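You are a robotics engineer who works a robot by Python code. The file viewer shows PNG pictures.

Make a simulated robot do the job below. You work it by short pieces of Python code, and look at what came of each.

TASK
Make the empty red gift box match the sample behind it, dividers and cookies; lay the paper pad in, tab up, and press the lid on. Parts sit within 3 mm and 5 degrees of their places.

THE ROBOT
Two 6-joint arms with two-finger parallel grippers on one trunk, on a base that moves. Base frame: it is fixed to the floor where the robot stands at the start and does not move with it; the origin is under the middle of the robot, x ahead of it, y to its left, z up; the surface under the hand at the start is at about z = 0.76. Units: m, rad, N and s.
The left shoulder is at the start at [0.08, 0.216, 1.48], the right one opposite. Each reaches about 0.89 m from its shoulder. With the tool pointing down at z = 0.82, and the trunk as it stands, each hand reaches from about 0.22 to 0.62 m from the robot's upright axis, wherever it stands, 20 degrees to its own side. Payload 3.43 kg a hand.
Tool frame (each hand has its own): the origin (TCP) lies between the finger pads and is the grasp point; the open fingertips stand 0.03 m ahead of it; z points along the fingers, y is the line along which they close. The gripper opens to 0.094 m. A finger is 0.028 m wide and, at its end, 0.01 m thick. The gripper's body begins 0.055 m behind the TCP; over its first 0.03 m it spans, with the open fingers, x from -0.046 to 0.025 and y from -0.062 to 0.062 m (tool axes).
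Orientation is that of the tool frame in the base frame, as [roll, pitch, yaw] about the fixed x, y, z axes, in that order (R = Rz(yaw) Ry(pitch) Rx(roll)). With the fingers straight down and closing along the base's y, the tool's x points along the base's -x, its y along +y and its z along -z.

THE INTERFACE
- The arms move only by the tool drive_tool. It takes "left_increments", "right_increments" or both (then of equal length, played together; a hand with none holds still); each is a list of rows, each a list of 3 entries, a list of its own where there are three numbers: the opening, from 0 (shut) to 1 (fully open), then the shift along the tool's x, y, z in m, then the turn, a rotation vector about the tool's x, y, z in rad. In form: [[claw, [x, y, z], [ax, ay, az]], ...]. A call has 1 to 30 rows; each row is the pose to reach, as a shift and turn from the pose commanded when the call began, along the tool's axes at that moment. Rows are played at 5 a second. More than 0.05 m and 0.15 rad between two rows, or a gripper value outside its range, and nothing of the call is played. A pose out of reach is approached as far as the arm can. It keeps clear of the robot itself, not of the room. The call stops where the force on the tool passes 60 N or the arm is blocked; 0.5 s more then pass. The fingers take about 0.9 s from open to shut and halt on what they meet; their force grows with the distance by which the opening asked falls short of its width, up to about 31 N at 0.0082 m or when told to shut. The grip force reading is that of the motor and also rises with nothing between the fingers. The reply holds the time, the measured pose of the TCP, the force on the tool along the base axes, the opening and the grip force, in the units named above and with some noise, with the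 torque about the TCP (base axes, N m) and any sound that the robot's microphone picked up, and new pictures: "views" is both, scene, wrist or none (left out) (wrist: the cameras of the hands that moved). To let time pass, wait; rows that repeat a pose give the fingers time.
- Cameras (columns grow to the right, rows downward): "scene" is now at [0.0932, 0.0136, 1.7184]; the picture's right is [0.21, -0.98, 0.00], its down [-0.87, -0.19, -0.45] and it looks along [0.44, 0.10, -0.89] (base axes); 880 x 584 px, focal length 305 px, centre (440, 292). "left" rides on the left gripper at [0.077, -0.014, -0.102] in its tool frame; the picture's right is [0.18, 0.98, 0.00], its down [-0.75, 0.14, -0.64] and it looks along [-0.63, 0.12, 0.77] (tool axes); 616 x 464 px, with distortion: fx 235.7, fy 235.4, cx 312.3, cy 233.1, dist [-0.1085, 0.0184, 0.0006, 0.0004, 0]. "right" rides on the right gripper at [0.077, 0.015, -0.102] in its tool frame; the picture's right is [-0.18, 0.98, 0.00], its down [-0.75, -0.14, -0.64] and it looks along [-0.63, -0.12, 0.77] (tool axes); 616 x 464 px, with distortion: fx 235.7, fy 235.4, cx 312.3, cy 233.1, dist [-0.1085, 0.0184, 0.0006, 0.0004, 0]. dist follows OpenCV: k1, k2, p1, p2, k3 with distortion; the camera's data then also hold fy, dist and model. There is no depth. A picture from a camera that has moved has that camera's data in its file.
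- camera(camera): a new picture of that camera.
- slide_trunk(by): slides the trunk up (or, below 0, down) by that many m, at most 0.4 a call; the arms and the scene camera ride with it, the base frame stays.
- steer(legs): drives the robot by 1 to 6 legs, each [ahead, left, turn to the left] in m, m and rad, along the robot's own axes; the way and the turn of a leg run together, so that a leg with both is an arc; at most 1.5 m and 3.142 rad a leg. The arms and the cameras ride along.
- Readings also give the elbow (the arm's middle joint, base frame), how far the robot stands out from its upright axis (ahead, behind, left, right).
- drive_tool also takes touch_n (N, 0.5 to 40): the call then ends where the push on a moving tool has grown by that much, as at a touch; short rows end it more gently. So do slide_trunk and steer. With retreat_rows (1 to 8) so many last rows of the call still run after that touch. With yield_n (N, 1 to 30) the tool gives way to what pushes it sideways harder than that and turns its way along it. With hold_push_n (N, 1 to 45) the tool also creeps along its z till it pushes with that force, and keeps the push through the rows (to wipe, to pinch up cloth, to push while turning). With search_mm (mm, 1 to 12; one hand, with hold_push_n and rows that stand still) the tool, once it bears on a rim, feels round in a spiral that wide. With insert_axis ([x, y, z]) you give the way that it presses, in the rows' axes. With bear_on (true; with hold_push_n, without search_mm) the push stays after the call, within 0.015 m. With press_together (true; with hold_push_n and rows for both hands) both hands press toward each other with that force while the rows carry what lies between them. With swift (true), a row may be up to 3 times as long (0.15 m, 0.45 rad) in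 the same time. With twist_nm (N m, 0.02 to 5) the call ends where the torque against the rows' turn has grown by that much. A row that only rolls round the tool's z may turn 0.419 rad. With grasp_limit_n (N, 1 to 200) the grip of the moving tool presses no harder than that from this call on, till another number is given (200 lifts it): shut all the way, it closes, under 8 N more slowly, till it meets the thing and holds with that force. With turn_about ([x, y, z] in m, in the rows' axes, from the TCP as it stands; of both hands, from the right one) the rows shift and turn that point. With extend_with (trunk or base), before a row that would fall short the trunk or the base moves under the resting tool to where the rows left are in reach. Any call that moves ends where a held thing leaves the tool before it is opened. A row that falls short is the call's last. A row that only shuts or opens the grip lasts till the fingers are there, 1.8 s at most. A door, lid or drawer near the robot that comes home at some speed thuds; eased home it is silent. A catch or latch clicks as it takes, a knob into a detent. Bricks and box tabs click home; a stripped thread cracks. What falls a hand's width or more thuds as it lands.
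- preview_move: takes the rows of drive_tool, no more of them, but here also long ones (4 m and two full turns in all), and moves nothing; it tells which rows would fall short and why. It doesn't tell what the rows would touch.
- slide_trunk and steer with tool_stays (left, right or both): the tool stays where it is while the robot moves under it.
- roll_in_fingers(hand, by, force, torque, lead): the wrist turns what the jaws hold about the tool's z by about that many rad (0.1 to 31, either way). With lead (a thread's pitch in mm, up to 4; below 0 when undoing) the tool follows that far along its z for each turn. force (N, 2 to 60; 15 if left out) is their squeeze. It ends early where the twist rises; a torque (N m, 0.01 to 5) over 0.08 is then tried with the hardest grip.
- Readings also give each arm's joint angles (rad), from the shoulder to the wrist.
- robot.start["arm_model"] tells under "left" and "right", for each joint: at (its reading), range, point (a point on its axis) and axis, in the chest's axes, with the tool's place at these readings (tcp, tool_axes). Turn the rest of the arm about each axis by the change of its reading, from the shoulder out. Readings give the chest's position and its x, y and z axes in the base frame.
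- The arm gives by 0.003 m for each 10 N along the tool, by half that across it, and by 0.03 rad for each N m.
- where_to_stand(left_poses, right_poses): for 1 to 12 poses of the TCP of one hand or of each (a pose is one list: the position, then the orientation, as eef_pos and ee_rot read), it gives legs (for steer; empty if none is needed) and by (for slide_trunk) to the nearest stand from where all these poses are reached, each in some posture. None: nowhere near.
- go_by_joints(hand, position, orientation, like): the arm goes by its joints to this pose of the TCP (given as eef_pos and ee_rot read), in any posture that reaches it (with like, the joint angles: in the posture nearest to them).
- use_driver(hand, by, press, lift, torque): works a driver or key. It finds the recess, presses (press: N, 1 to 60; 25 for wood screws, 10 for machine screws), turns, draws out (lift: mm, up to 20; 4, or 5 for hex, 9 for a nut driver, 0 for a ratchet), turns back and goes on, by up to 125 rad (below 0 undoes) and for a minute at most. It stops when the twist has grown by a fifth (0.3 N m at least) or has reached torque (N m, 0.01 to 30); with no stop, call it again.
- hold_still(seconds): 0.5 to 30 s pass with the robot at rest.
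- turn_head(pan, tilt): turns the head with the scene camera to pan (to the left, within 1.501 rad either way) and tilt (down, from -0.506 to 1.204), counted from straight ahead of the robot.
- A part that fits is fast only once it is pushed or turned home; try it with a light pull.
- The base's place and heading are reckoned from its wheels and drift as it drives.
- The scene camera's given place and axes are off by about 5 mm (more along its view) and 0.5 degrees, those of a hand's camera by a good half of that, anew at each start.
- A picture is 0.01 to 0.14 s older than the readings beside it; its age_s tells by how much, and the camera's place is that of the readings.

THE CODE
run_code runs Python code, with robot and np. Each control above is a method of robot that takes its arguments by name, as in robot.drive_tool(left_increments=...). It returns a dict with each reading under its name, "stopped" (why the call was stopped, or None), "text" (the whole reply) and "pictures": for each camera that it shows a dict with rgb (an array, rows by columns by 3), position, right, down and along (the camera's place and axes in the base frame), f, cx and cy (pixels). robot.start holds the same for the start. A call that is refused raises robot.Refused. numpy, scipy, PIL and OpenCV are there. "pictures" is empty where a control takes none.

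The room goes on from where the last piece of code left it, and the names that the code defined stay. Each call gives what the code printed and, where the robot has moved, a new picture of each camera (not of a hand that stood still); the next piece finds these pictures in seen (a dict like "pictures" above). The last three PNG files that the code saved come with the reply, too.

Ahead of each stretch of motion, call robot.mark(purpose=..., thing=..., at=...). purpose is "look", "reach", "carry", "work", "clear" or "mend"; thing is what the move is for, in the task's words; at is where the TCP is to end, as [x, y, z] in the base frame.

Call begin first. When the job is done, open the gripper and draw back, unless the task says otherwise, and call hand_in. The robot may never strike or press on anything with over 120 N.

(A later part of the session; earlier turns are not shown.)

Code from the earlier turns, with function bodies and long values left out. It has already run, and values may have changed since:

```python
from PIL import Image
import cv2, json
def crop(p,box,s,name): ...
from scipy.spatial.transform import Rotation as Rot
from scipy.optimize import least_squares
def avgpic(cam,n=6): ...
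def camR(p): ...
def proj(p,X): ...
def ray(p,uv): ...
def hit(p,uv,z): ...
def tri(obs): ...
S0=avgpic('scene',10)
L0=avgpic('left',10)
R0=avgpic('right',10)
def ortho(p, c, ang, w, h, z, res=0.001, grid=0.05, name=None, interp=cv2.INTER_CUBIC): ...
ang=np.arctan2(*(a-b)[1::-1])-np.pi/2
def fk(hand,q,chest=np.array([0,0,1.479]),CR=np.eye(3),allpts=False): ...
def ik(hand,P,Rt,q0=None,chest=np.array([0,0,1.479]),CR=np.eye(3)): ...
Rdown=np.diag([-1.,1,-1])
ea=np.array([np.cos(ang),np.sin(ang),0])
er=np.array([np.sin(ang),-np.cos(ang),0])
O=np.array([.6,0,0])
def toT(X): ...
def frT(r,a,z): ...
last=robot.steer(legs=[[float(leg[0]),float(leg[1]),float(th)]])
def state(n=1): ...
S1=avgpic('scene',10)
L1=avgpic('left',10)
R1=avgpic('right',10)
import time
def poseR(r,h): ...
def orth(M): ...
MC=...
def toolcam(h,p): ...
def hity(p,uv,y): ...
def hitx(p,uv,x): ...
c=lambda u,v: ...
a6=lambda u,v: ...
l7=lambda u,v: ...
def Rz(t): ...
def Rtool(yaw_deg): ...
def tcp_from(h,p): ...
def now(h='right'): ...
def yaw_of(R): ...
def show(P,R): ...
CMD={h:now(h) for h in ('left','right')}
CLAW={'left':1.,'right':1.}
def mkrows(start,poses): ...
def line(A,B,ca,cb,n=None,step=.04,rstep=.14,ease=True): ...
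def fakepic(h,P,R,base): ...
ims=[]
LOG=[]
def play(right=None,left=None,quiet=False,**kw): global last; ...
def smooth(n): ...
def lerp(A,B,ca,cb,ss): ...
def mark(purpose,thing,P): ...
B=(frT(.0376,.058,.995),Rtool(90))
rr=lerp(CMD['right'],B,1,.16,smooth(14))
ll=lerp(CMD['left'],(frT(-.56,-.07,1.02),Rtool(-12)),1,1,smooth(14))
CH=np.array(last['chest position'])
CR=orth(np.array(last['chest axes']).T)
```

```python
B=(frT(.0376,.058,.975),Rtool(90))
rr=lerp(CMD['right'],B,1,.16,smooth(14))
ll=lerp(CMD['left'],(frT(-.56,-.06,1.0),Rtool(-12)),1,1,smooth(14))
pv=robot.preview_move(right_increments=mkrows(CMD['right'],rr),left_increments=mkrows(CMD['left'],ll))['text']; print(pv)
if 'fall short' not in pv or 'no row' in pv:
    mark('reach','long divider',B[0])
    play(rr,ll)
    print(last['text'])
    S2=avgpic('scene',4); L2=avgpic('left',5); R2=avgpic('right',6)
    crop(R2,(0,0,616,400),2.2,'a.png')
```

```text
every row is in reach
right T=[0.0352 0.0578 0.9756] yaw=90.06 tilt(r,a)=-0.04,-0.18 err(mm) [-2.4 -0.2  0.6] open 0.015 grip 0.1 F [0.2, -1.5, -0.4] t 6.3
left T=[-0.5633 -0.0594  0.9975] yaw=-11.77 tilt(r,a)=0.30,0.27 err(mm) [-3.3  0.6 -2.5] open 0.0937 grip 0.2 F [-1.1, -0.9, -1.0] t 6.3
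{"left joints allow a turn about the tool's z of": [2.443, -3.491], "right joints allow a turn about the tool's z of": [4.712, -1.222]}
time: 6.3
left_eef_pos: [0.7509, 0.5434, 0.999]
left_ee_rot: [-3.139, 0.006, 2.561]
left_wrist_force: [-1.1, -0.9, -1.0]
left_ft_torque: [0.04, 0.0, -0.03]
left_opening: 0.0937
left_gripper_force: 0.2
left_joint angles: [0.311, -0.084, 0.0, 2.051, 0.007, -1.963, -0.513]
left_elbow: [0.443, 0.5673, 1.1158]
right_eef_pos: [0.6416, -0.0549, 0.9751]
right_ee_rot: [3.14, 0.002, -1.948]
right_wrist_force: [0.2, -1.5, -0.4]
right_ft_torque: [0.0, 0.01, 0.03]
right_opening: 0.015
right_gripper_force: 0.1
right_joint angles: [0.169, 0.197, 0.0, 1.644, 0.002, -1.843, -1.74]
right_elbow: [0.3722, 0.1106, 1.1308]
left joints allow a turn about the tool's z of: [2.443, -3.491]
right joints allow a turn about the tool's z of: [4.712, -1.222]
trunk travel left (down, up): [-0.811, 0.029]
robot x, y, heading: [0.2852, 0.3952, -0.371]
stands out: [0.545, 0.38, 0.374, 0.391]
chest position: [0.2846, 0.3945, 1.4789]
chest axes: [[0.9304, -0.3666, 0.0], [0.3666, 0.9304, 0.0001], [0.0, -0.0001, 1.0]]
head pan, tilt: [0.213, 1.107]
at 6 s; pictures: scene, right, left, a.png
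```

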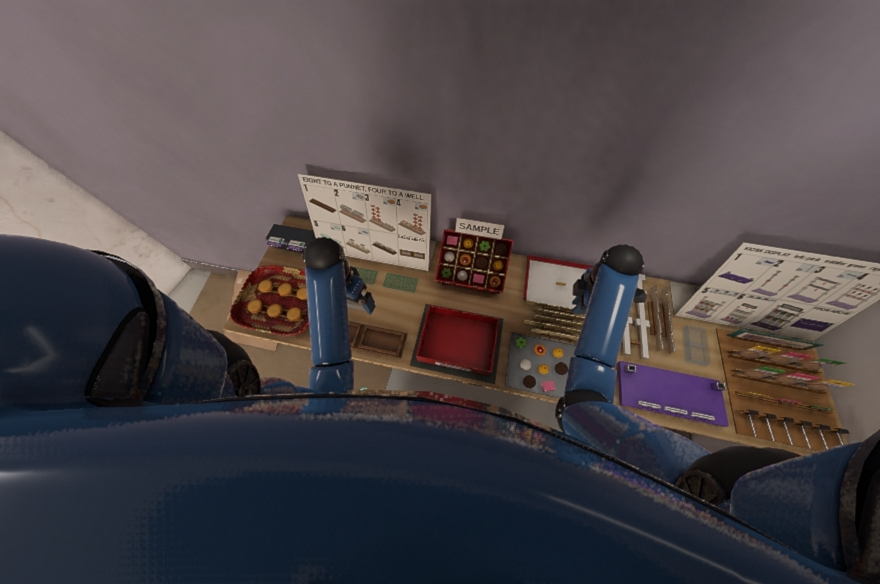

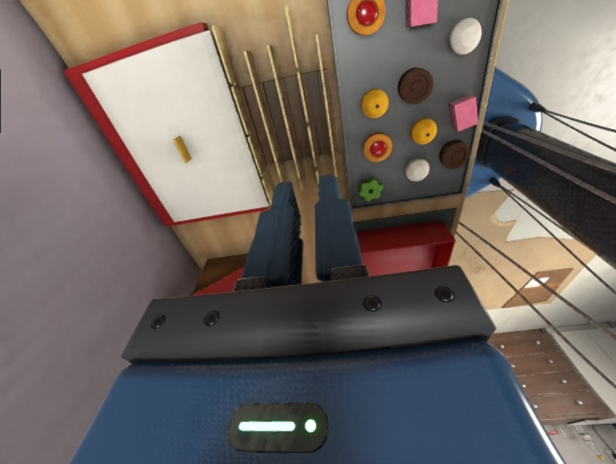

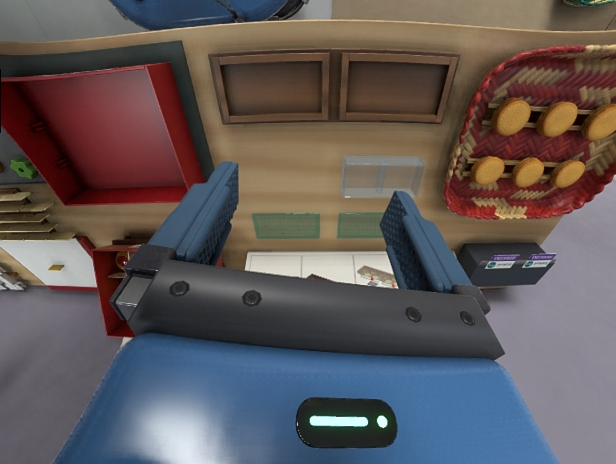

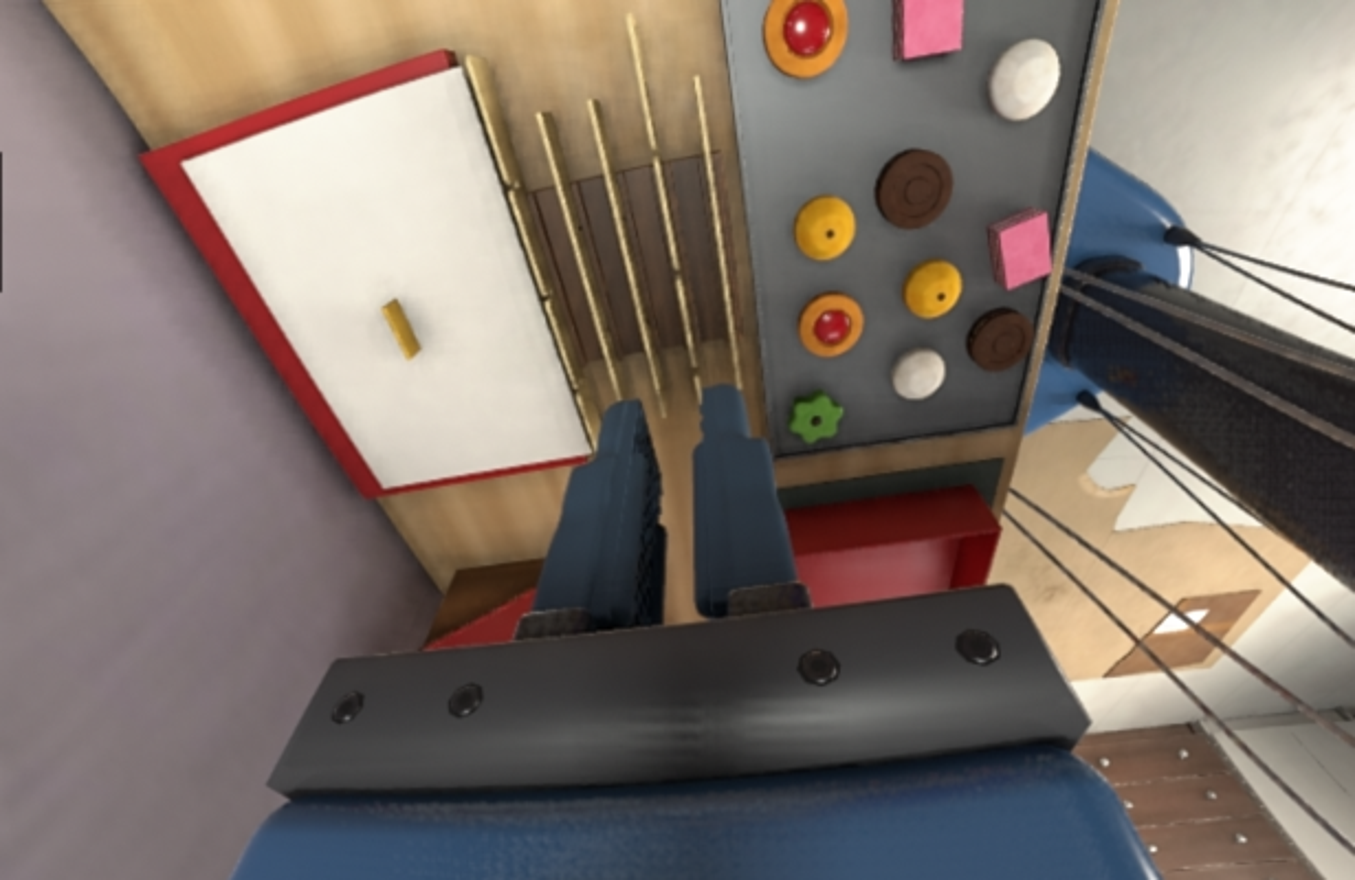

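```python
mark('reach','long divider',frT(.0352,.058,.86))
last=robot.slide_trunk(by=-0.115); print(last['text'])
time.sleep(1)
S3=avgpic('scene',6); L3=avgpic('left',5); R3=avgpic('right',6)
for h in CMD: CMD[h]=now(h); print(h,show(*CMD[h]))
crop(R3,(0,0,616,400),2.2,'a.png')
```

```text
time: 8.2
left_eef_pos: [0.7516, 0.5435, 0.8849]
left_ee_rot: [-3.139, 0.006, 2.561]
left_wrist_force: [0.6, 0.2, 0.4]
left_ft_torque: [-0.02, 0.0, 0.01]
left_opening: 0.0937
left_gripper_force: 0.1
left_joint angles: [0.309, -0.084, 0.0, 2.054, 0.005, -1.967, -0.511]
left_elbow: [0.4472, 0.5636, 1.0016]
right_eef_pos: [0.6421, -0.0537, 0.8616]
right_ee_rot: [-3.141, 0.002, -1.949]
right_wrist_force: [0.3, 0.6, -0.6]
right_ft_torque: [-0.01, 0.03, 0.05]
right_opening: 0.015
right_gripper_force: 0.2
right_joint angles: [0.169, 0.195, 0.0, 1.648, 0.002, -1.845, -1.738]
right_elbow: [0.372, 0.1124, 1.017]
trunk travel left (down, up): [-0.696, 0.144]
robot x, y, heading: [0.2852, 0.3952, -0.371]
stands out: [0.545, 0.38, 0.374, 0.391]
chest position: [0.285, 0.3941, 1.3641]
chest axes: [[0.9304, -0.3666, -0.0002], [0.3666, 0.9304, 0.0], [0.0002, -0.0001, 1.0]]
head pan, tilt: [0.213, 1.107]
left T=[-0.5631 -0.0587  0.885 ] yaw=-11.73 tilt(r,a)=0.16,0.30
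right T=[0.0346 0.0599 0.8608] yaw=89.88 tilt(r,a)=-0.11,-0.12
at 8 s; pictures: scene, right, left, a.png
```

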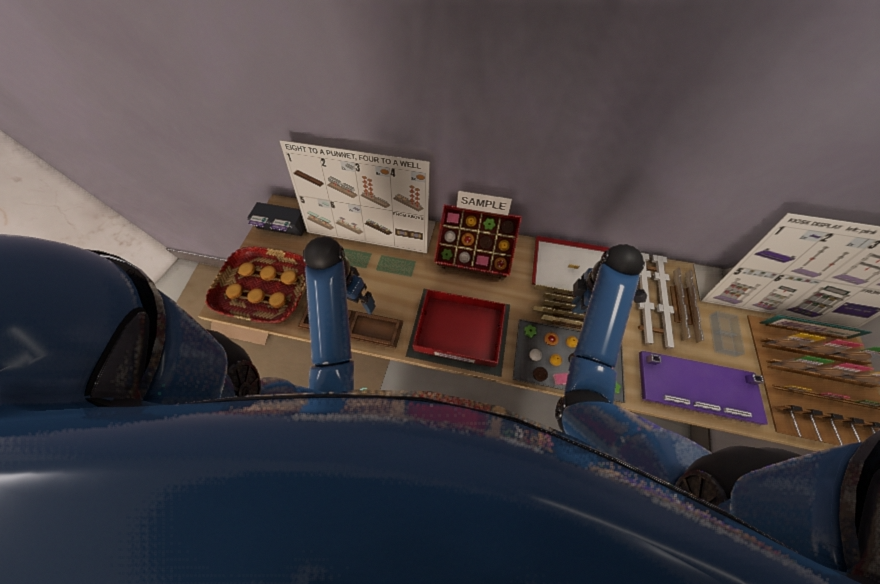

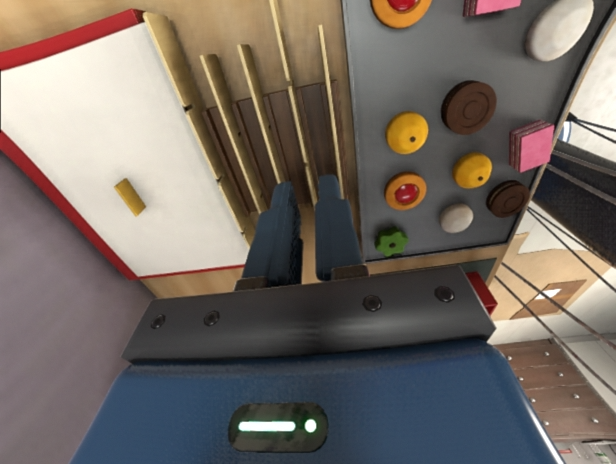

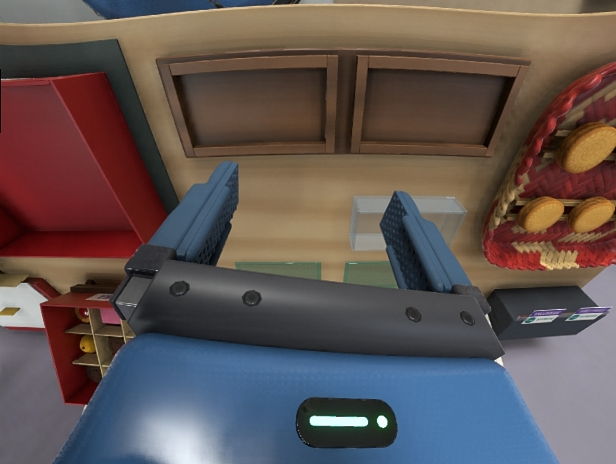

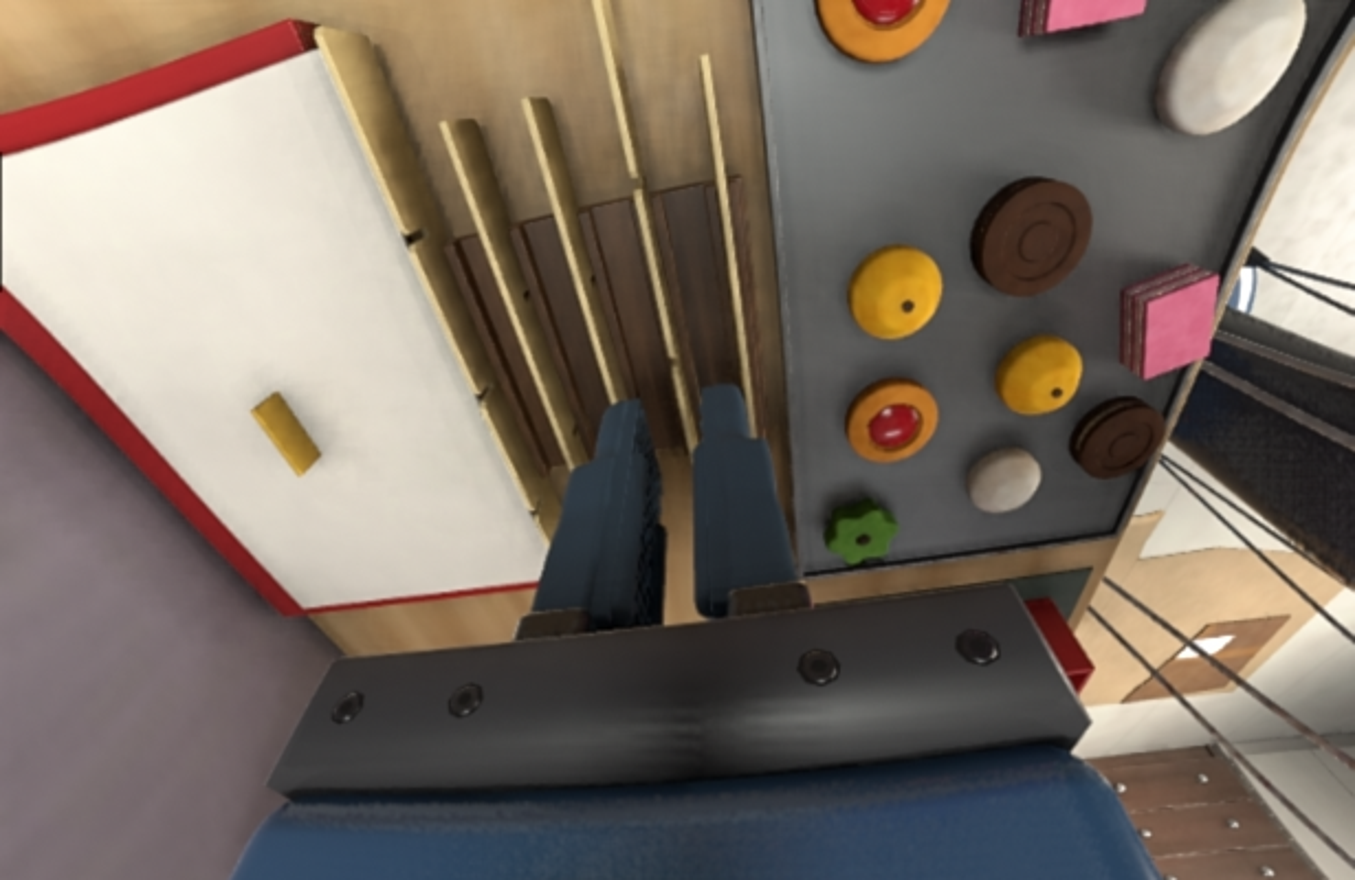

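```python
from scipy import ndimage as ndi
VIEWS={}
def addview(n,p,cam,epoch=1): p=dict(p); p['cam']=cam; p['epoch']=epoch; VIEWS[n]=p; return p
for i,(s,l,r) in enumerate([(S0,L0,R0),(S1,L1,R1),(S2,L2,R2),(S3,L3,R3)]):
    addview('S%d'%i,s,'scene',min(i,1)); addview('L%d'%i,l,'left',min(i,1)); addview('R%d'%i,r,'right',min(i,1))
PAR={}
for c_ in ('scene','left','right'):
    for k in ('tx','ty','tz','rx','ry','rz'): PAR[c_+k]=0.
PAR.update(e0x=0.,e0y=0.,e0t=0.)
def cal(p,par=None):
    par=par or PAR; c=p['cam']; R=camR(p)
    pos=p['position']+R.T@np.array([par[c+'tx'],par[c+'ty'],par[c+'tz']])
    R=Rot.from_rotvec([par[c+'rx'],par[c+'ry'],par[c+'rz']]).as_matrix()@R
    if p['epoch']==0:
        M=Rz(par['e0t']); pos=M@(pos-O)+O+np.array([par['e0x'],par['e0y'],0]); R=R@M.T
    q=dict(p); q['position']=pos; q['right'],q['down'],q['along']=R; return q
def montage(items,name,half=12,s=8,cols=7):
    tiles=[]
    for lab,p,uv in items:
        u0,v0=int(round(uv[0]))-half,int(round(uv[1]))-half
        im=np.pad(p['rgb'],((60,60),(60,60),(0,0)))[v0+60:v0+60+2*half+1,u0+60:u0+60+2*half+1]
        im=cv2.resize(im,None,fx=s,fy=s,interpolation=cv2.INTER_CUBIC)
        x,y=(uv[0]-u0+.5)*s,(uv[1]-v0+.5)*s
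        cv2.circle(im,(int(x),int(y)),2,(0,255,255),-1)
        cv2.putText(im,lab,(2,12),0,.45,(0,255,255),1); tiles.append(np.pad(im,((0,2),(0,2),(0,0))))
    while len(tiles)%cols: tiles.append(tiles[0]*0)
    Image.fromarray(np.vstack([np.hstack(tiles[i:i+cols]) for i in range(0,len(tiles),cols)])).save(name)
def darkdot(p,uv,rad=5,sig=1.2):
    g=p['rgb'].astype(float)[...,1]; g=np.log(g+10)
    d=ndi.gaussian_filter(g,sig*2.2)-ndi.gaussian_filter(g,sig)
    u,v=int(round(uv[0])),int(round(uv[1])); w=d[max(v-rad,0):v+rad+1,max(u-rad,0):u+rad+1]
    j,i=np.unravel_index(w.argmax(),w.shape); j+=max(v-rad,0); i+=max(u-rad,0)
    fx=lambda a,b,c:0.5*(a-c)/(a-2*b+c)
    return np.array([i+fx(*d[j,i-1:i+2]),j+fx(*d[j-1:j+2,i])])
seeds={'Y1':{'R0':(419,167),'L0':(117,139),'R1':(189,86),'R2':(377,106),'R3':(412,139)},
'Y2':{'R0':(469,131),'L0':(151,115),'R1':(201,12),'R2':(427,134),'R3':(480,178)},
'G1':{'R0':(365,59),'L0':(33,12),'R1':(55,9),'S0':(495,335),'S1':(594,392)},
'G2':{'R0':(481,185),'L0':(193,176),'R1':(290,68),'R2':(370,190),'R3':(392,245),'L2':(20,168),'S0':(454,277),'S1':(520,342),'S2':(520,342),'S3':(530,330)}}
PT={k:{v:darkdot(VIEWS[v],uv,2 if v[0]=='S' else 3,0.9 if v[0]=='S' else 1.3) for v,uv in d.items()} for k,d in seeds.items()}
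montage([(k+v,VIEWS[v],uv) for k,d in PT.items() for v,uv in d.items()],'a.png')
```

```text
at 8 s; pictures: a.png
```

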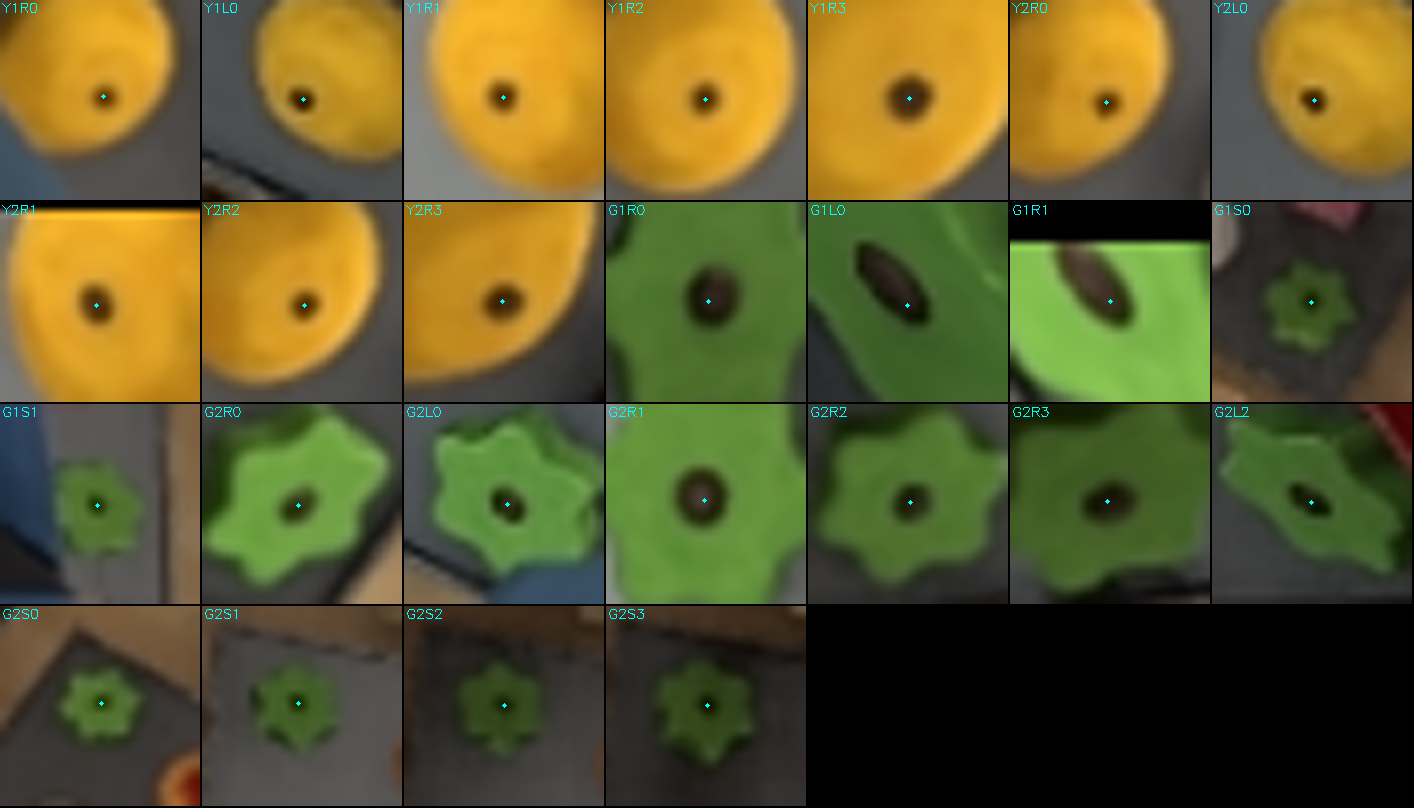

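```python
PT['G1']['L0']=PT['G1']['L0']+[-1.9,-2.8]; del PT['G1']['R1']; PT['G2']['R1']=PT['G2']['R1']+[-.4,-.4]; PT['G1']['R0']=PT['G1']['R0']+[.5,-.5]
def pk(u,v,s=1,o=(0,0)): return np.array([u/s+o[0]-.5,v/s+o[1]-.5])
r0=lambda u,v:pk(u,v,3.5,(290,0)); r2=lambda u,v:pk(u,v,2.2); l0b=lambda u,v:pk(u,v,7,(215,120)); l1=lambda u,v:pk(u,v,4.2); s1=lambda u,v:pk(u,v,6,(400,205)); s0=lambda u,v:pk(u,v,5,(360,130))
MP={'padBR':{'R2':r2(181,162),'L0':l7(245,795)},
'padBL':{'R2':r2(383,488),'R3':r2(302,609),'R1':a6(1189,1038),'S0':s0(692,442)},
'lidBR':{'R2':r2(139,157),'L0':l7(233,820),'S1':s1(1164,367)},
'lidFR':{'R2':r2(445,49),'R3':r2(290,19),'R0':r0(83,833)},
'lidBL':{'R2':r2(368,499),'R3':r2(285,616),'R1':a6(1222,1073),'S0':s0(694,425),'S1':s1(765,304)},
'bFRt':{'L0':l0b(388,208),'R0':r0(1122,455),'R2':r2(1000,526),'R3':r2(1093,668),'S1':s1(545,1000)},
'bFRb':{'L0':l0b(420,108),'R0':r0(999,416),'R2':r2(977,486)},
'bBLt':{'L0':l0b(832,1115),'L1':l1(926,390),'R0':r0(1108,880),'R1':pk(584,83),'S1':s1(170,597)},
'bBRt':{'L1':l1(122,266),'R0':r0(800,818),'R1':pk(373,109),'L2':pk(64,205)},
'bFLt':{'L2':pk(146,65),'L3':pk(50,79),'S1':s1(95,906)},
'mBL':{'L1':l1(1039,456),'R1':pk(555,97),'S1':s1(155,593)},
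'mBR':{'L1':l1(257,346),'R0':r0(666,784),'R1':pk(351,123),'S1':s1(616,681),'S0':s0(453,629)},
'mFR':{'R0':r0(997,343),'R2':r2(1002,459),'R3':r2(1093,567),'L0':pk(861,368,3.2),'S1':s1(568,1068),'S0':s0(285,848)},
'mFL':{'L2':pk(183,41),'L3':pk(115,39),'S1':s1(57,961)},
's1R':{'R1':a6(143,354),'L0':l7(236,131),'R2':r2(696,77),'R3':r2(705,56)},
's2R':{'R1':a6(252,546),'L0':l7(246,302),'R2':r2(591,101),'R3':r2(527,98)},
's3R':{'R1':a6(303,633),'L0':l7(248,380),'R2':r2(540,114),'R3':r2(445,122)},
'l1R':{'R1':a6(105,478),'L0':l7(120,162),'R2':r2(630,14)},
'l2R':{'R1':a6(261,727),'L0':l7(148,404),'R2':r2(468,57),'R3':r2(319,29)},
'l1a':{'R1':a6(303,429),'L0':l7(360,273),'R3':r2(637,184)},
'l1m':{'R1':a6(532,376),'L0':l7(595,382),'R3':r2(675,362)},
's1L':{'R1':a6(874,182),'L0':l7(950,460)},'s2L':{'R1':a6(928,411),'L0':l7(918,600)},'s3L':{'R1':a6(956,510),'L0':l7(898,661)},
'tabR':{'R1':a6(713,939),'L0':l7(513,783),'R3':r2(251,410),'R2':r2(382,306)},'tabL':{'R1':a6(820,925),'L0':l7(621,831),'R3':r2(300,476),'R2':r2(408,360)}}
def priors(par):
    r=[]
    for c_,(st,sr) in dict(scene=(.005,.009),left=(.003,.005),right=(.003,.005)).items():
        r+=[par[c_+k]/st for k in ('tx','ty','tz')]+[par[c_+k]/sr for k in ('rx','ry','rz')]
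    return r+[par['e0x']/.01,par['e0y']/.01,par['e0t']/.02]
def ba_points():
    names=list(PAR); allp={**PT,**MP}; pn=list(allp)
    X0=np.array([tri([(VIEWS[v],uv) for v,uv in allp[k].items()])[0] for k in pn])
    def f(x):
        par=dict(zip(names,x)); X=x[len(names):].reshape(-1,3); C={v:cal(p,par) for v,p in VIEWS.items()}
        r=[(proj(C[v],X[i])-uv)/(.25 if k in PT else .6) for i,k in enumerate(pn) for v,uv in allp[k].items()]
        return np.r_[np.concatenate(r),priors(par)]
    s=least_squares(f,np.r_[[PAR[n] for n in names],X0.ravel()],x_scale=1e-3,loss='soft_l1',f_scale=2)
    PAR.update(zip(names,s.x)); X=s.x[len(names):].reshape(-1,3)
    cov=np.linalg.inv(s.jac.T@s.jac); sd=np.sqrt(np.diag(cov))
    print({n:(round(PAR[n]*1e3,1),round(sd[i]*1e3,1)) for i,n in enumerate(names)})
    for i,k in enumerate(pn): print(k,toT(X[i]),{v:tuple(np.round(proj(cal(VIEWS[v]),X[i])-uv,1).tolist()) for v,uv in allp[k].items()})
    return dict(zip(pn,X))
XP=ba_points()
```

```text
{'scenetx': (np.float64(2.1), np.float64(3.3)), 'scenety': (np.float64(3.4), np.float64(3.2)), 'scenetz': (np.float64(-9.4), np.float64(2.8)), 'scenerx': (np.float64(2.1), np.float64(3.0)), 'scenery': (np.float64(0.3), np.float64(3.2)), 'scenerz': (np.float64(-5.6), np.float64(3.1)), 'lefttx': (np.float64(-1.2), np.float64(1.1)), 'leftty': (np.float64(-2.0), np.float64(1.9)), 'lefttz': (np.float64(-0.1), np.float64(1.9)), 'leftrx': (np.float64(3.6), np.float64(2.3)), 'leftry': (np.float64(0.3), np.float64(1.9)), 'leftrz': (np.float64(9.0), np.float64(2.8)), 'righttx': (np.float64(3.9), np.float64(0.5)), 'rightty': (np.float64(-3.0), np.float64(1.5)), 'righttz': (np.float64(-1.7), np.float64(1.7)), 'rightrx': (np.float64(12.2), np.float64(1.3)), 'rightry': (np.float64(3.8), np.float64(1.9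)), 'rightrz': (np.float64(7.0), np.float64(2.3)), 'e0x': (np.float64(-2.6), np.float64(0.7)), 'e0y': (np.float64(-3.9), np.float64(0.5)), 'e0t': (np.float64(-5.5), np.float64(1.4))}
Y1 [ 0.0463 -0.0202  0.7894] {'R0': (-0.1, 0.2), 'L0': (-0.0, -0.0), 'R1': (0.0, -0.1), 'R2': (-0.4, 0.2), 'R3': (0.3, -0.1)}
Y2 [ 0.0043 -0.0813  0.789 ] {'R0': (-0.1, 0.1), 'L0': (0.2, 0.0), 'R1': (-0.1, -0.0), 'R2': (-0.4, 0.3), 'R3': (0.3, -0.2)}
G1 [ 0.1551 -0.1231  0.7792] {'R0': (-0.0, 0.1), 'L0': (-0.1, 0.0), 'S0': (0.1, 0.1), 'S1': (-0.3, 0.1)}
G2 [-0.0708 -0.0111  0.7787] {'R0': (0.3, -0.0), 'L0': (0.2, 0.3), 'R1': (-0.1, 0.1), 'R2': (0.0, -0.0), 'R3': (0.6, -0.4), 'L2': (0.3, 0.2), 'S0': (-0.1, 0.0), 'S1': (-0.0, -0.1), 'S2': (-0.0, -0.2), 'S3': (0.3, -0.2)}
padBR [0.1519 0.3019 0.7833] {'R2': (-0.1, 0.2), 'L0': (-0.1, -0.4)}
padBL [-0.0671  0.3055  0.7832] {'R2': (-0.1, 0.3), 'R3': (0.5, -0.4), 'R1': (-0.3, 0.7), 'S0': (-0.3, -0.2)}
lidBR [0.1601 0.3259 0.7801] {'R2': (-0.0, -0.1), 'L0': (0.1, 0.2), 'S1': (-0.2, 0.3)}
lidFR [0.1597 0.1469 0.7775] {'R2': (-0.7, 0.4), 'R3': (0.6, -0.4), 'R0': (0.1, 0.8)}
lidBL [-0.0756  0.3267  0.78  ] {'R2': (-0.4, -0.2), 'R3': (1.1, -0.0), 'R1': (-0.2, 0.3), 'S0': (-0.1, -0.7), 'S1': (0.7, -0.6)}
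bFRt [-0.1569 -0.1327  0.8153] {'L0': (-0.7, -1.1), 'R0': (0.8, 0.1), 'R2': (-0.4, 1.2), 'R3': (-0.7, -0.7), 'S1': (0.1, -0.2)}
bFRb [-0.1559 -0.1341  0.7663] {'L0': (-0.4, 0.3), 'R0': (0.8, -0.6), 'R2': (-1.6, -0.5)}
bBLt [-0.3828  0.0393  0.8154] {'L0': (0.1, 0.0), 'L1': (0.3, -0.4), 'R0': (-0.3, 0.4), 'R1': (0.2, 0.3), 'S1': (1.0, 0.6)}
bBRt [-0.1534  0.0378  0.8158] {'L1': (-0.0, -0.4), 'R0': (-2.8, -0.5), 'R1': (1.3, -0.1), 'L2': (-0.3, 0.9)}
bFLt [-0.3856 -0.1347  0.8169] {'L2': (-0.1, 0.6), 'L3': (0.0, -0.3), 'S1': (-0.3, 0.2)}
mBL [-0.4038  0.0643  0.7649] {'L1': (0.0, -0.4), 'R1': (-0.0, 0.3), 'S1': (-0.3, -0.3)}
mBR [-0.133   0.0642  0.7649] {'L1': (0.2, -0.7), 'R0': (0.1, 0.1), 'R1': (0.4, 0.6), 'S1': (1.0, 0.0), 'S0': (0.4, 0.6)}
mFR [-0.1355 -0.1543  0.7634] {'R0': (0.7, 0.2), 'R2': (0.3, -0.5), 'R3': (-0.5, -0.3), 'L0': (-0.4, 0.6), 'S1': (-0.2, 0.5), 'S0': (-0.1, 1.0)}
mFL [-0.4077 -0.1551  0.7669] {'L2': (-1.6, -0.2), 'L3': (0.5, 0.2), 'S1': (-1.1, 0.1)}
s1R [0.1239 0.0358 0.7955] {'R1': (0.5, 0.1), 'L0': (-0.3, -0.2), 'R2': (-0.2, 0.3), 'R3': (0.2, -0.2)}
s2R [0.1241 0.0832 0.7961] {'R1': (0.0, -0.3), 'L0': (-0.3, -0.2), 'R2': (-0.3, 0.1), 'R3': (0.0, 0.1)}
s3R [0.124  0.1068 0.7968] {'R1': (-0.4, -0.6), 'L0': (0.1, -0.1), 'R2': (-0.2, 0.1), 'R3': (-0.2, 0.1)}
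l1R [0.1513 0.0592 0.7949] {'R1': (-0.1, -0.7), 'L0': (-0.4, -0.4), 'R2': (-0.6, 0.4)}
l2R [0.1518 0.1311 0.795 ] {'R1': (-0.2, -0.8), 'L0': (0.0, -0.5), 'R2': (0.0, 0.5), 'R3': (-0.3, -0.0)}
l1a [0.0975 0.06   0.7946] {'R1': (0.0, -0.0), 'L0': (-0.2, -0.4), 'R3': (-0.1, 0.1)}
l1m [0.0414 0.0603 0.7938] {'R1': (-0.3, 0.3), 'L0': (0.2, -0.7), 'R3': (-0.1, 0.2)}
s1L [-0.0428  0.0357  0.7958] {'R1': (-0.2, 0.0), 'L0': (0.2, 0.1)}
s2L [-0.0419  0.0841  0.7951] {'R1': (0.2, -0.0), 'L0': (-0.3, -0.1)}
s3L [-0.0417  0.1077  0.7958] {'R1': (-0.3, 0.0), 'L0': (0.3, 0.2)}
tabR [0.0584 0.2239 0.7968] {'R1': (-0.0, -0.2), 'L0': (-0.4, 0.6), 'R3': (0.3, -0.4), 'R2': (-0.3, 0.5)}
tabL [0.026  0.2241 0.7972] {'R1': (0.1, 0.0), 'L0': (-0.2, 0.2), 'R3': (0.1, -0.2), 'R2': (0.0, 0.1)}
at 8 s; pictures: none, as the robot has not moved
```

```python
crop(R3,(225,165,385,305),8,'a.png')
def gam(p,g=.6): q=dict(p); q['rgb']=(255*(p['rgb']/255.)**g).astype(np.uint8); return q
crop(gam(R3),(225,165,385,305),8,'a.png')
sc={'R':[(157,322),(211,318),(372,303),(444,294)],'L':[(180,289),(252,298),(414,314),(468,318)]}
def ringc(p,uv):
    g=p['rgb'].astype(float).mean(2); u,v=uv; w=g[v-11:v+12,u-11:u+12]
    bg=np.median(np.r_[w[0],w[-1],w[:,0],w[:,-1]]); m=ndi.binary_fill_holes(ndi.gaussian_filter(w,.5)<bg*.72)
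    lab,n=ndi.label(m); k=np.argmax(np.bincount(lab.ravel())[1:])+1
    pts=np.argwhere(lab==k)[:,::-1].astype(np.int32); mm=np.zeros(w.shape,np.uint8); cv2.fillConvexPoly(mm,cv2.convexHull(pts),1)
    cy,cx=ndi.center_of_mass(mm); return np.array([u-11+cx,v-11+cy])
SC={k:[np.mean([ringc(VIEWS[k+str(i)],uv) for i in (0,1)],0) for uv in l] for k,l in sc.items()}
montage([(k,gam(VIEWS[k+'1']),uv) for k,l in SC.items() for uv in l],'b.png',cols=4,s=10)
print(SC)
```

```text
{'R': [array([157.9772, 321.6177]), array([211.0523, 317.6033]), array([372.2412, 304.4163]), array([443.7212, 295.6157])], 'L': [array([178.7809, 288.5505]), array([250.8898, 299.5509]), array([412.7843, 316.0189]), array([466.5886, 320.1677])]}
at 8 s; pictures: a.png, b.png
```

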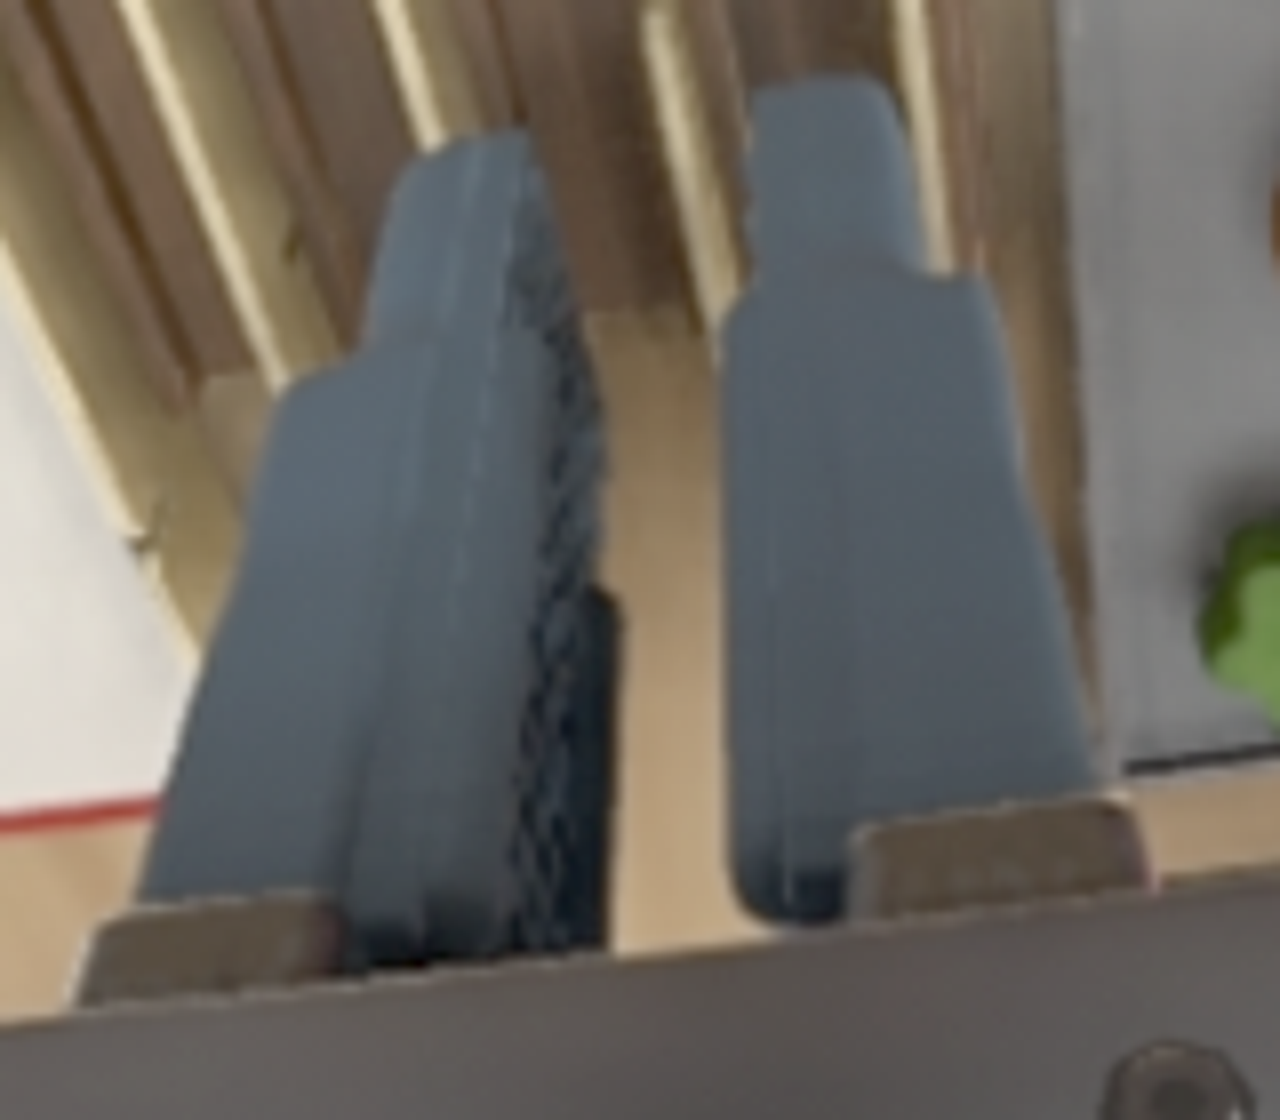

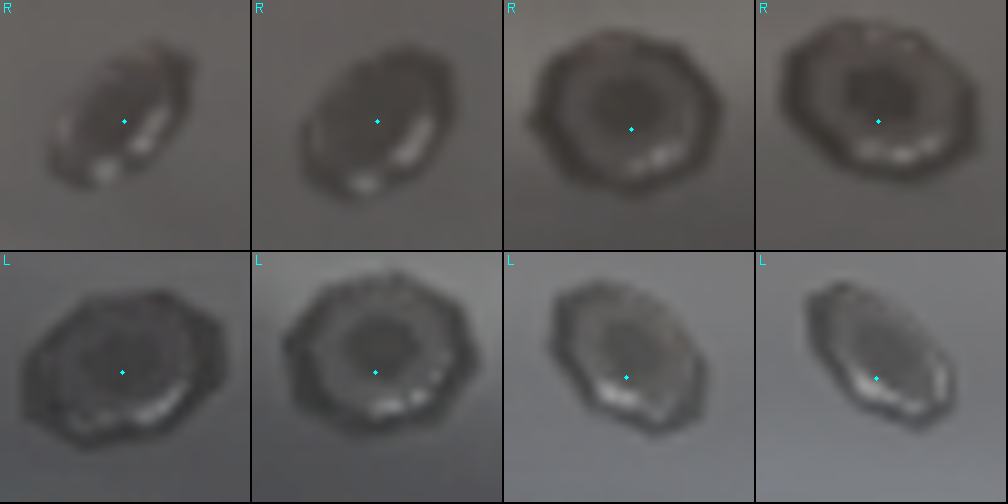

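```python
off={'R':[(-.3,-.5),(0,.1),(-.5,-1.6),(.15,-1.95)],'L':[(.25,-.35),(.6,-1.75),(.25,-1.8),(.55,-2.1)]}
SC2={k:[a+np.array(b) for a,b in zip(SC[k],off[k])] for k in SC}
PAR.update(sx=.025,sz=-.06,sy1=.04,sy2=.018,tipx=.012,tipg=.001,tipz=.03)
f8=lambda u,v:pk(u,v,8,(225,165)); c36=lambda u,v:pk(u,v,3.6,(130,150))
TIPS=[('right',-1,1,.0941,c36(357,155)),('right',-1,-1,.0941,c36(412,274)),('right',1,1,.0941,c36(924,58)),('right',-1,1,.015,f8(528,130)),('right',1,1,.015,f8(752,90)),
      ('left',-1,1,.0937,l1(1000,686)),('left',1,1,.0937,l0b(1266,497)),('left',1,-1,.0937,l0b(1153,740))]
TC={'right':toolcam('right',VIEWS['R1']),'left':toolcam('left',VIEWS['L1'])}
def toolres(par):
    C={h:cal(TC[h],par) for h in TC}; r=[]
    for h,k in (('right','R'),('left','L')):
        X=np.array([[par['sx'],y,par['sz']] for y in (-par['sy1'],-par['sy2'],par['sy2'],par['sy1'])])
        r+=list(((proj(C[h],X)-np.array(SC2[k]))/.5).ravel())
    for h,sy,sx,op,uv in TIPS:
        r+=list((proj(C[h],np.array([sx*par['tipx'],sy*(op/2+par['tipg']),par['tipz']]))-uv)/1.)
    return r+[(par['tipz']-.03)/.001]
_pri=priors
def priors(par): return list(_pri(par))+toolres(par)
XP=ba_points(); print(np.round(toolres(PAR),1))
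```

```text
{'scenetx': (np.float64(2.6), np.float64(3.2)), 'scenety': (np.float64(2.2), np.float64(3.1)), 'scenetz': (np.float64(-7.6), np.float64(2.0)), 'scenerx': (np.float64(2.7), np.float64(2.9)), 'scenery': (np.float64(0.5), np.float64(3.1)), 'scenerz': (np.float64(-7.8), np.float64(2.1)), 'lefttx': (np.float64(-3.0), np.float64(0.3)), 'leftty': (np.float64(-1.2), np.float64(0.7)), 'lefttz': (np.float64(-0.1), np.float64(0.9)), 'leftrx': (np.float64(4.9), np.float64(1.7)), 'leftry': (np.float64(-2.5), np.float64(0.9)), 'leftrz': (np.float64(5.2), np.float64(1.1)), 'righttx': (np.float64(3.2), np.float64(0.3)), 'rightty': (np.float64(-3.1), np.float64(0.7)), 'righttz': (np.float64(-0.4), np.float64(0.9)), 'rightrx': (np.float64(11.3), np.float64(1.2)), 'rightry': (np.float64(2.6), np.float64(1.1)), 'rightrz': (np.float64(3.7), np.float64(1.1)), 'e0x': (np.float64(-2.9), np.float64(0.4)), 'e0y': (np.float64(-3.5), np.float64(0.3)), 'e0t': (np.float64(-5.7), np.float64(1.4)), 'sx': (np.float64(22.7), np.float64(0.8)), 'sz': (np.float64(-64.7), np.float64(1.1)), 'sy1': (np.float64(42.7), np.float64(0.6)), 'sy2': (np.float64(23.5), np.float64(0.3)), 'tipx': (np.float64(14.3), np.float64(0.3)), 'tipg': (np.float64(2.1), np.float64(0.3)), 'tipz': (np.float64(29.9), np.float64(0.9))}
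Y1 [ 0.0458 -0.0199  0.7887] {'R0': (-0.1, 0.2), 'L0': (0.1, 0.0), 'R1': (0.1, -0.1), 'R2': (-0.7, 0.2), 'R3': (0.5, -0.2)}
Y2 [ 0.0037 -0.0808  0.7886] {'R0': (-0.1, 0.2), 'L0': (0.3, 0.1), 'R1': (-0.1, -0.1), 'R2': (-0.6, 0.2), 'R3': (0.5, -0.2)}
G1 [ 0.1543 -0.123   0.7783] {'R0': (0.0, 0.1), 'L0': (-0.1, 0.0), 'S0': (0.1, 0.1), 'S1': (-0.3, 0.2)}
G2 [-0.0712 -0.0106  0.7782] {'R0': (0.2, -0.1), 'L0': (0.2, 0.1), 'R1': (0.0, 0.1), 'R2': (-0.1, -0.0), 'R3': (0.8, -0.4), 'L2': (0.1, 0.5), 'S0': (-0.1, 0.0), 'S1': (0.0, -0.1), 'S2': (0.0, -0.2), 'S3': (0.3, -0.2)}
padBR [0.1517 0.3013 0.7819] {'R2': (-0.1, 0.2), 'L0': (-0.1, -0.5)}
padBL [-0.0668  0.3054  0.7818] {'R2': (-0.3, 0.3), 'R3': (0.4, -0.3), 'R1': (-0.3, 0.4), 'S0': (-0.3, -0.1)}
lidBR [0.16   0.3253 0.7786] {'R2': (-0.1, -0.0), 'L0': (0.0, 0.1), 'S1': (-0.2, 0.3)}
lidFR [0.1593 0.1468 0.7763] {'R2': (-0.9, 0.5), 'R3': (0.7, -0.5), 'R0': (0.2, 0.8)}
lidBL [-0.0752  0.3267  0.7785] {'R2': (-0.6, -0.2), 'R3': (1.0, 0.0), 'R1': (-0.1, 0.0), 'S0': (-0.2, -0.6), 'S1': (0.7, -0.5)}
bFRt [-0.1575 -0.1319  0.8151] {'L0': (-0.6, -1.1), 'R0': (0.6, 0.0), 'R2': (-0.5, 1.3), 'R3': (-0.5, -0.6), 'S1': (0.0, -0.2)}
bFRb [-0.1565 -0.1334  0.7664] {'L0': (-0.4, 0.2), 'R0': (0.7, -0.7), 'R2': (-1.7, -0.3)}
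bBLt [-0.3826  0.0403  0.8157] {'L0': (-0.1, -0.4), 'L1': (0.2, -0.3), 'R0': (-0.4, 0.2), 'R1': (0.5, 0.3), 'S1': (1.0, 0.5)}
bBRt [-0.1534  0.0384  0.8152] {'L1': (-0.2, -0.4), 'R0': (-3.0, -0.7), 'R1': (1.4, -0.1), 'L2': (-0.2, 1.1)}
bFLt [-0.3858 -0.1341  0.8179] {'L2': (-0.2, 0.4), 'L3': (0.1, -0.2), 'S1': (-0.4, 0.3)}
mBL [-0.4037  0.0653  0.7649] {'L1': (0.0, -0.4), 'R1': (-0.0, 0.2), 'S1': (-0.3, -0.4)}
mBR [-0.1332  0.0648  0.7643] {'L1': (0.1, -0.7), 'R0': (0.0, -0.0), 'R1': (0.6, 0.7), 'S1': (1.0, -0.0), 'S0': (0.4, 0.5)}
mFR [-0.1362 -0.1536  0.7632] {'R0': (0.5, 0.1), 'R2': (0.1, -0.4), 'R3': (-0.3, -0.2), 'L0': (-0.4, 0.6), 'S1': (-0.2, 0.5), 'S0': (-0.2, 0.9)}
mFL [-0.408  -0.1543  0.7682] {'L2': (-1.8, -0.3), 'L3': (0.5, 0.2), 'S1': (-1.2, 0.1)}
s1R [0.1233 0.036  0.7945] {'R1': (0.5, 0.3), 'L0': (-0.2, -0.1), 'R2': (-0.4, 0.4), 'R3': (0.4, -0.3)}
s2R [0.1236 0.0832 0.7952] {'R1': (0.0, -0.2), 'L0': (-0.3, -0.1), 'R2': (-0.5, 0.2), 'R3': (0.2, -0.0)}
s3R [0.1235 0.1068 0.796 ] {'R1': (-0.4, -0.4), 'L0': (0.1, -0.1), 'R2': (-0.4, 0.2), 'R3': (0.0, 0.0)}
l1R [0.1508 0.0591 0.7938] {'R1': (-0.2, -0.6), 'L0': (-0.4, -0.5), 'R2': (-0.6, 0.5)}
l2R [0.1513 0.131  0.7941] {'R1': (-0.2, -0.6), 'L0': (-0.0, -0.4), 'R2': (-0.1, 0.6), 'R3': (-0.2, -0.1)}
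l1a [0.097  0.0602 0.7938] {'R1': (0.1, 0.1), 'L0': (-0.1, -0.3), 'R3': (-0.0, 0.1)}
l1m [0.0411 0.0606 0.7931] {'R1': (-0.2, 0.4), 'L0': (0.3, -0.7), 'R3': (-0.0, 0.2)}
s1L [-0.0431  0.0358  0.7958] {'R1': (-0.2, 0.0), 'L0': (0.2, 0.1)}
s2L [-0.0422  0.084   0.7953] {'R1': (0.3, -0.0), 'L0': (-0.3, -0.2)}
s3L [-0.042   0.1075  0.7959] {'R1': (-0.2, 0.0), 'L0': (0.2, 0.1)}
tabR [0.0583 0.2235 0.7959] {'R1': (-0.0, -0.2), 'L0': (-0.4, 0.4), 'R3': (0.3, -0.4), 'R2': (-0.3, 0.5)}
tabL [0.026  0.2239 0.7962] {'R1': (0.1, 0.0), 'L0': (-0.2, 0.0), 'R3': (0.1, -0.1), 'R2': (-0.1, 0.1)}
[ 0.1 -1.2 -0.1 -0.5 -0.4  0.6  0.   1.1 -0.3 -0.6 -0.2 -0.2  0.3  0.2 -0.3  0.4  0.  -0.9  0.6  0.1 -0.8 -0.1 -2.1  0.3  0.8  0.1  2.4  0.6  0.5  0.5  0.6
  0.  -0.1]
at 8 s; pictures: none, as the robot has not moved
```

```python
def cmp(r,ps):
    ch=np.array(r['chest position']); cr=orth(np.array(r['chest axes']).T)
    for h,p in ps.items():
        print(h,'read',show(*poseR(r,h))); print(h,'fk  ',show(*fk(h,r[h+'_joint angles'],ch,cr))); print(h,'cam ',show(*tcp_from(h,p)))
cmp(robot.start,dict(left=L0,right=R0)); print(L0['position'],robot.start['pictures']['left']['position']); print()
cmp(LOG[0],dict(left=L2,right=R2)); print()
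cmp(last,dict(left=L3,right=R3))
print(seen['right']['position'],R3['position'])
for s in (S0,S1,S2,S3): print(s['position'],s['along'])
```

```text
left read T=[-0.1932 -0.1878  1.0184] yaw=21.56 tilt(r,a)=-0.01,-0.07
left fk   T=[-0.1921 -0.1879  1.0183] yaw=21.53 tilt(r,a)=-0.01,0.01
left cam  T=[-0.1946 -0.1892  1.0184] yaw=21.61 tilt(r,a)=0.03,-0.02
right read T=[ 0.1956 -0.0414  0.9858] yaw=21.62 tilt(r,a)=-0.03,0.17
right fk   T=[ 0.1957 -0.0419  0.9841] yaw=21.53 tilt(r,a)=-0.00,0.00
right cam  T=[ 0.1955 -0.0418  0.9848] yaw=21.61 tilt(r,a)=-0.04,0.12
[0.4181 0.236  1.1199] [0.4181 0.236  1.1199]

left read T=[-0.5609 -0.059   0.999 ] yaw=-11.74 tilt(r,a)=0.22,0.31
left fk   T=[-0.562  -0.0586  0.9985] yaw=-11.70 tilt(r,a)=0.27,0.35
left cam  T=[-0.5633 -0.0594  0.9975] yaw=-11.77 tilt(r,a)=0.30,0.27
right read T=[0.0358 0.0588 0.9751] yaw=89.92 tilt(r,a)=-0.11,-0.09
right fk   T=[0.0349 0.0585 0.975 ] yaw=90.06 tilt(r,a)=-0.13,-0.08
right cam  T=[0.0352 0.0578 0.9756] yaw=90.06 tilt(r,a)=-0.04,-0.18

left read T=[-0.5612 -0.0584  0.8849] yaw=-11.74 tilt(r,a)=0.22,0.31
left fk   T=[-0.5614 -0.0586  0.8845] yaw=-11.66 tilt(r,a)=0.19,0.26
left cam  T=[-0.5631 -0.0587  0.885 ] yaw=-11.73 tilt(r,a)=0.16,0.30
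right read T=[0.0345 0.0589 0.8616] yaw=89.86 tilt(r,a)=-0.11,0.03
right fk   T=[0.035  0.0581 0.8606] yaw=89.95 tilt(r,a)=-0.13,-0.09
right cam  T=[0.0346 0.0599 0.8608] yaw=89.88 tilt(r,a)=-0.11,-0.12
[ 0.6012 -0.121   0.9622] [ 0.6012 -0.121   0.9622]
[0.0932 0.0136 1.7184] [ 0.4381  0.095  -0.8939]
[0.3738 0.3708 1.7185] [ 0.444  -0.0713 -0.8932]
[0.3761 0.373  1.7184] [ 0.4427 -0.0722 -0.8938]
[0.3764 0.3731 1.6031] [ 0.4424 -0.0722 -0.8939]
at 8 s; pictures: none, as the robot has not moved
```

```python
def fuse(r,h,p):
    ch=np.array(r['chest position']); cr=orth(np.array(r['chest axes']).T)
    L=[poseR(r,h),fk(h,r[h+'_joint angles'],ch,cr),tcp_from(h,p)]
    w=np.array([.35,.3,.35]); return sum(a*l[0] for a,l in zip(w,L)),orth(sum(a*l[1] for a,l in zip(w,L)))
def snap(name=None,h='right',n=4):
    p=avgpic(h,n); P,R=fuse(last,h,p); p=fakepic(h,P,R,p); p['cam']=h; p['epoch']=1; p['P']=P; p['R']=R; p['open']=last[h+'_opening']
    if name: VIEWS[name]=p
    return p
for nm,r in (('2',LOG[0]),('3',last)):
    for h,k in (('right','R'),('left','L')):
        p=VIEWS[k+nm]; P,R=fuse(r,h,p); q=fakepic(h,P,R,p); q['P']=P; q['R']=R; VIEWS[k+nm]=q
for h,k in (('right','R3'),('left','L3')): CMD[h]=(VIEWS[k]['P'],VIEWS[k]['R'])
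def play(right=None,left=None,**kw):
    global last
    n=max(len(right or []),len(left or [])); args={}
    for h,ps in (('right',right),('left',left)):
        if ps:
            ps=list(ps)+[ps[-1]]*(n-len(ps)); args[h+'_increments']=mkrows(CMD[h],ps)
    keep=kw.pop('keep',False)
    last=robot.drive_tool(**args,**kw); LOG.append(last)
    for h,ps in (('right',right),('left',left)):
        if ps:
            M=fuse(last,h,robot.camera(camera=h)['pictures'][h]); CLAW[h]=ps[-1][2]; MEAS[h]=M
            if last['stopped'] is not None: CMD[h]=M
            elif keep: CMD[h]=ps[-1][:2]
            else: CMD[h]=(.5*(ps[-1][0]+M[0]),orth(ps[-1][1]+M[1]))
            print(h,show(*M),'err(mm)',np.round((toT(M[0])-toT(ps[-1][0]))*1e3,1),'open',last[h+'_opening'],'grip',last[h+'_gripper_force'],'F',np.round(toTv(last[h+'_wrist_force']),1),'Tq',np.round(toTv(last[h+'_ft_torque']),2),'t',last['time'])
    if last['stopped']: print('STOPPED:',last['stopped'])
    ex={k:v for k,v in last.items() if k not in robot.start and k!='pictures' and 'joints allow' not in k}
    if ex: print(ex)
    return last
MEAS=dict(CMD)
def toTv(v): v=np.asarray(v,float); return np.array([v@er,v@ea,v[2]])
p=cal(VIEWS['R3'])
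for uv in (r2(675,362),r2(637,184),r2(599,3)): print(toT(hit(p,uv,.7948)))
print(show(*CMD['right']))
G=frT(.0412,.0593,.811); Rg=Rtool(89.8)
mark('reach','long divider',G)
A=(frT(.0412,.0593,.835),Rg)
play(lerp(CMD['right'],A,.16,.13,[.5,1])+lerp(A,(G,Rg),.13,.13,[.5,1]),touch_n=4)
v=snap('R4'); crop(gam(v,.8),(200,0,420,300),4,'a.png')
```

```text
[0.042  0.0596 0.7948]
[0.0972 0.0593 0.7948]
[0.1392 0.0588 0.7948]
T=[0.0347 0.059  0.861 ] yaw=89.89 tilt(r,a)=-0.12,-0.06
right T=[0.0415 0.0578 0.8116] yaw=89.85 tilt(r,a)=-0.08,-0.09 err(mm) [ 0.3 -1.5  0.6] open 0.0121 grip 0.1 F [-0.6  0.6 -0.9] Tq [ 0.    0.   -0.01] t 10.7
at 11 s; pictures: scene, right, a.png
```

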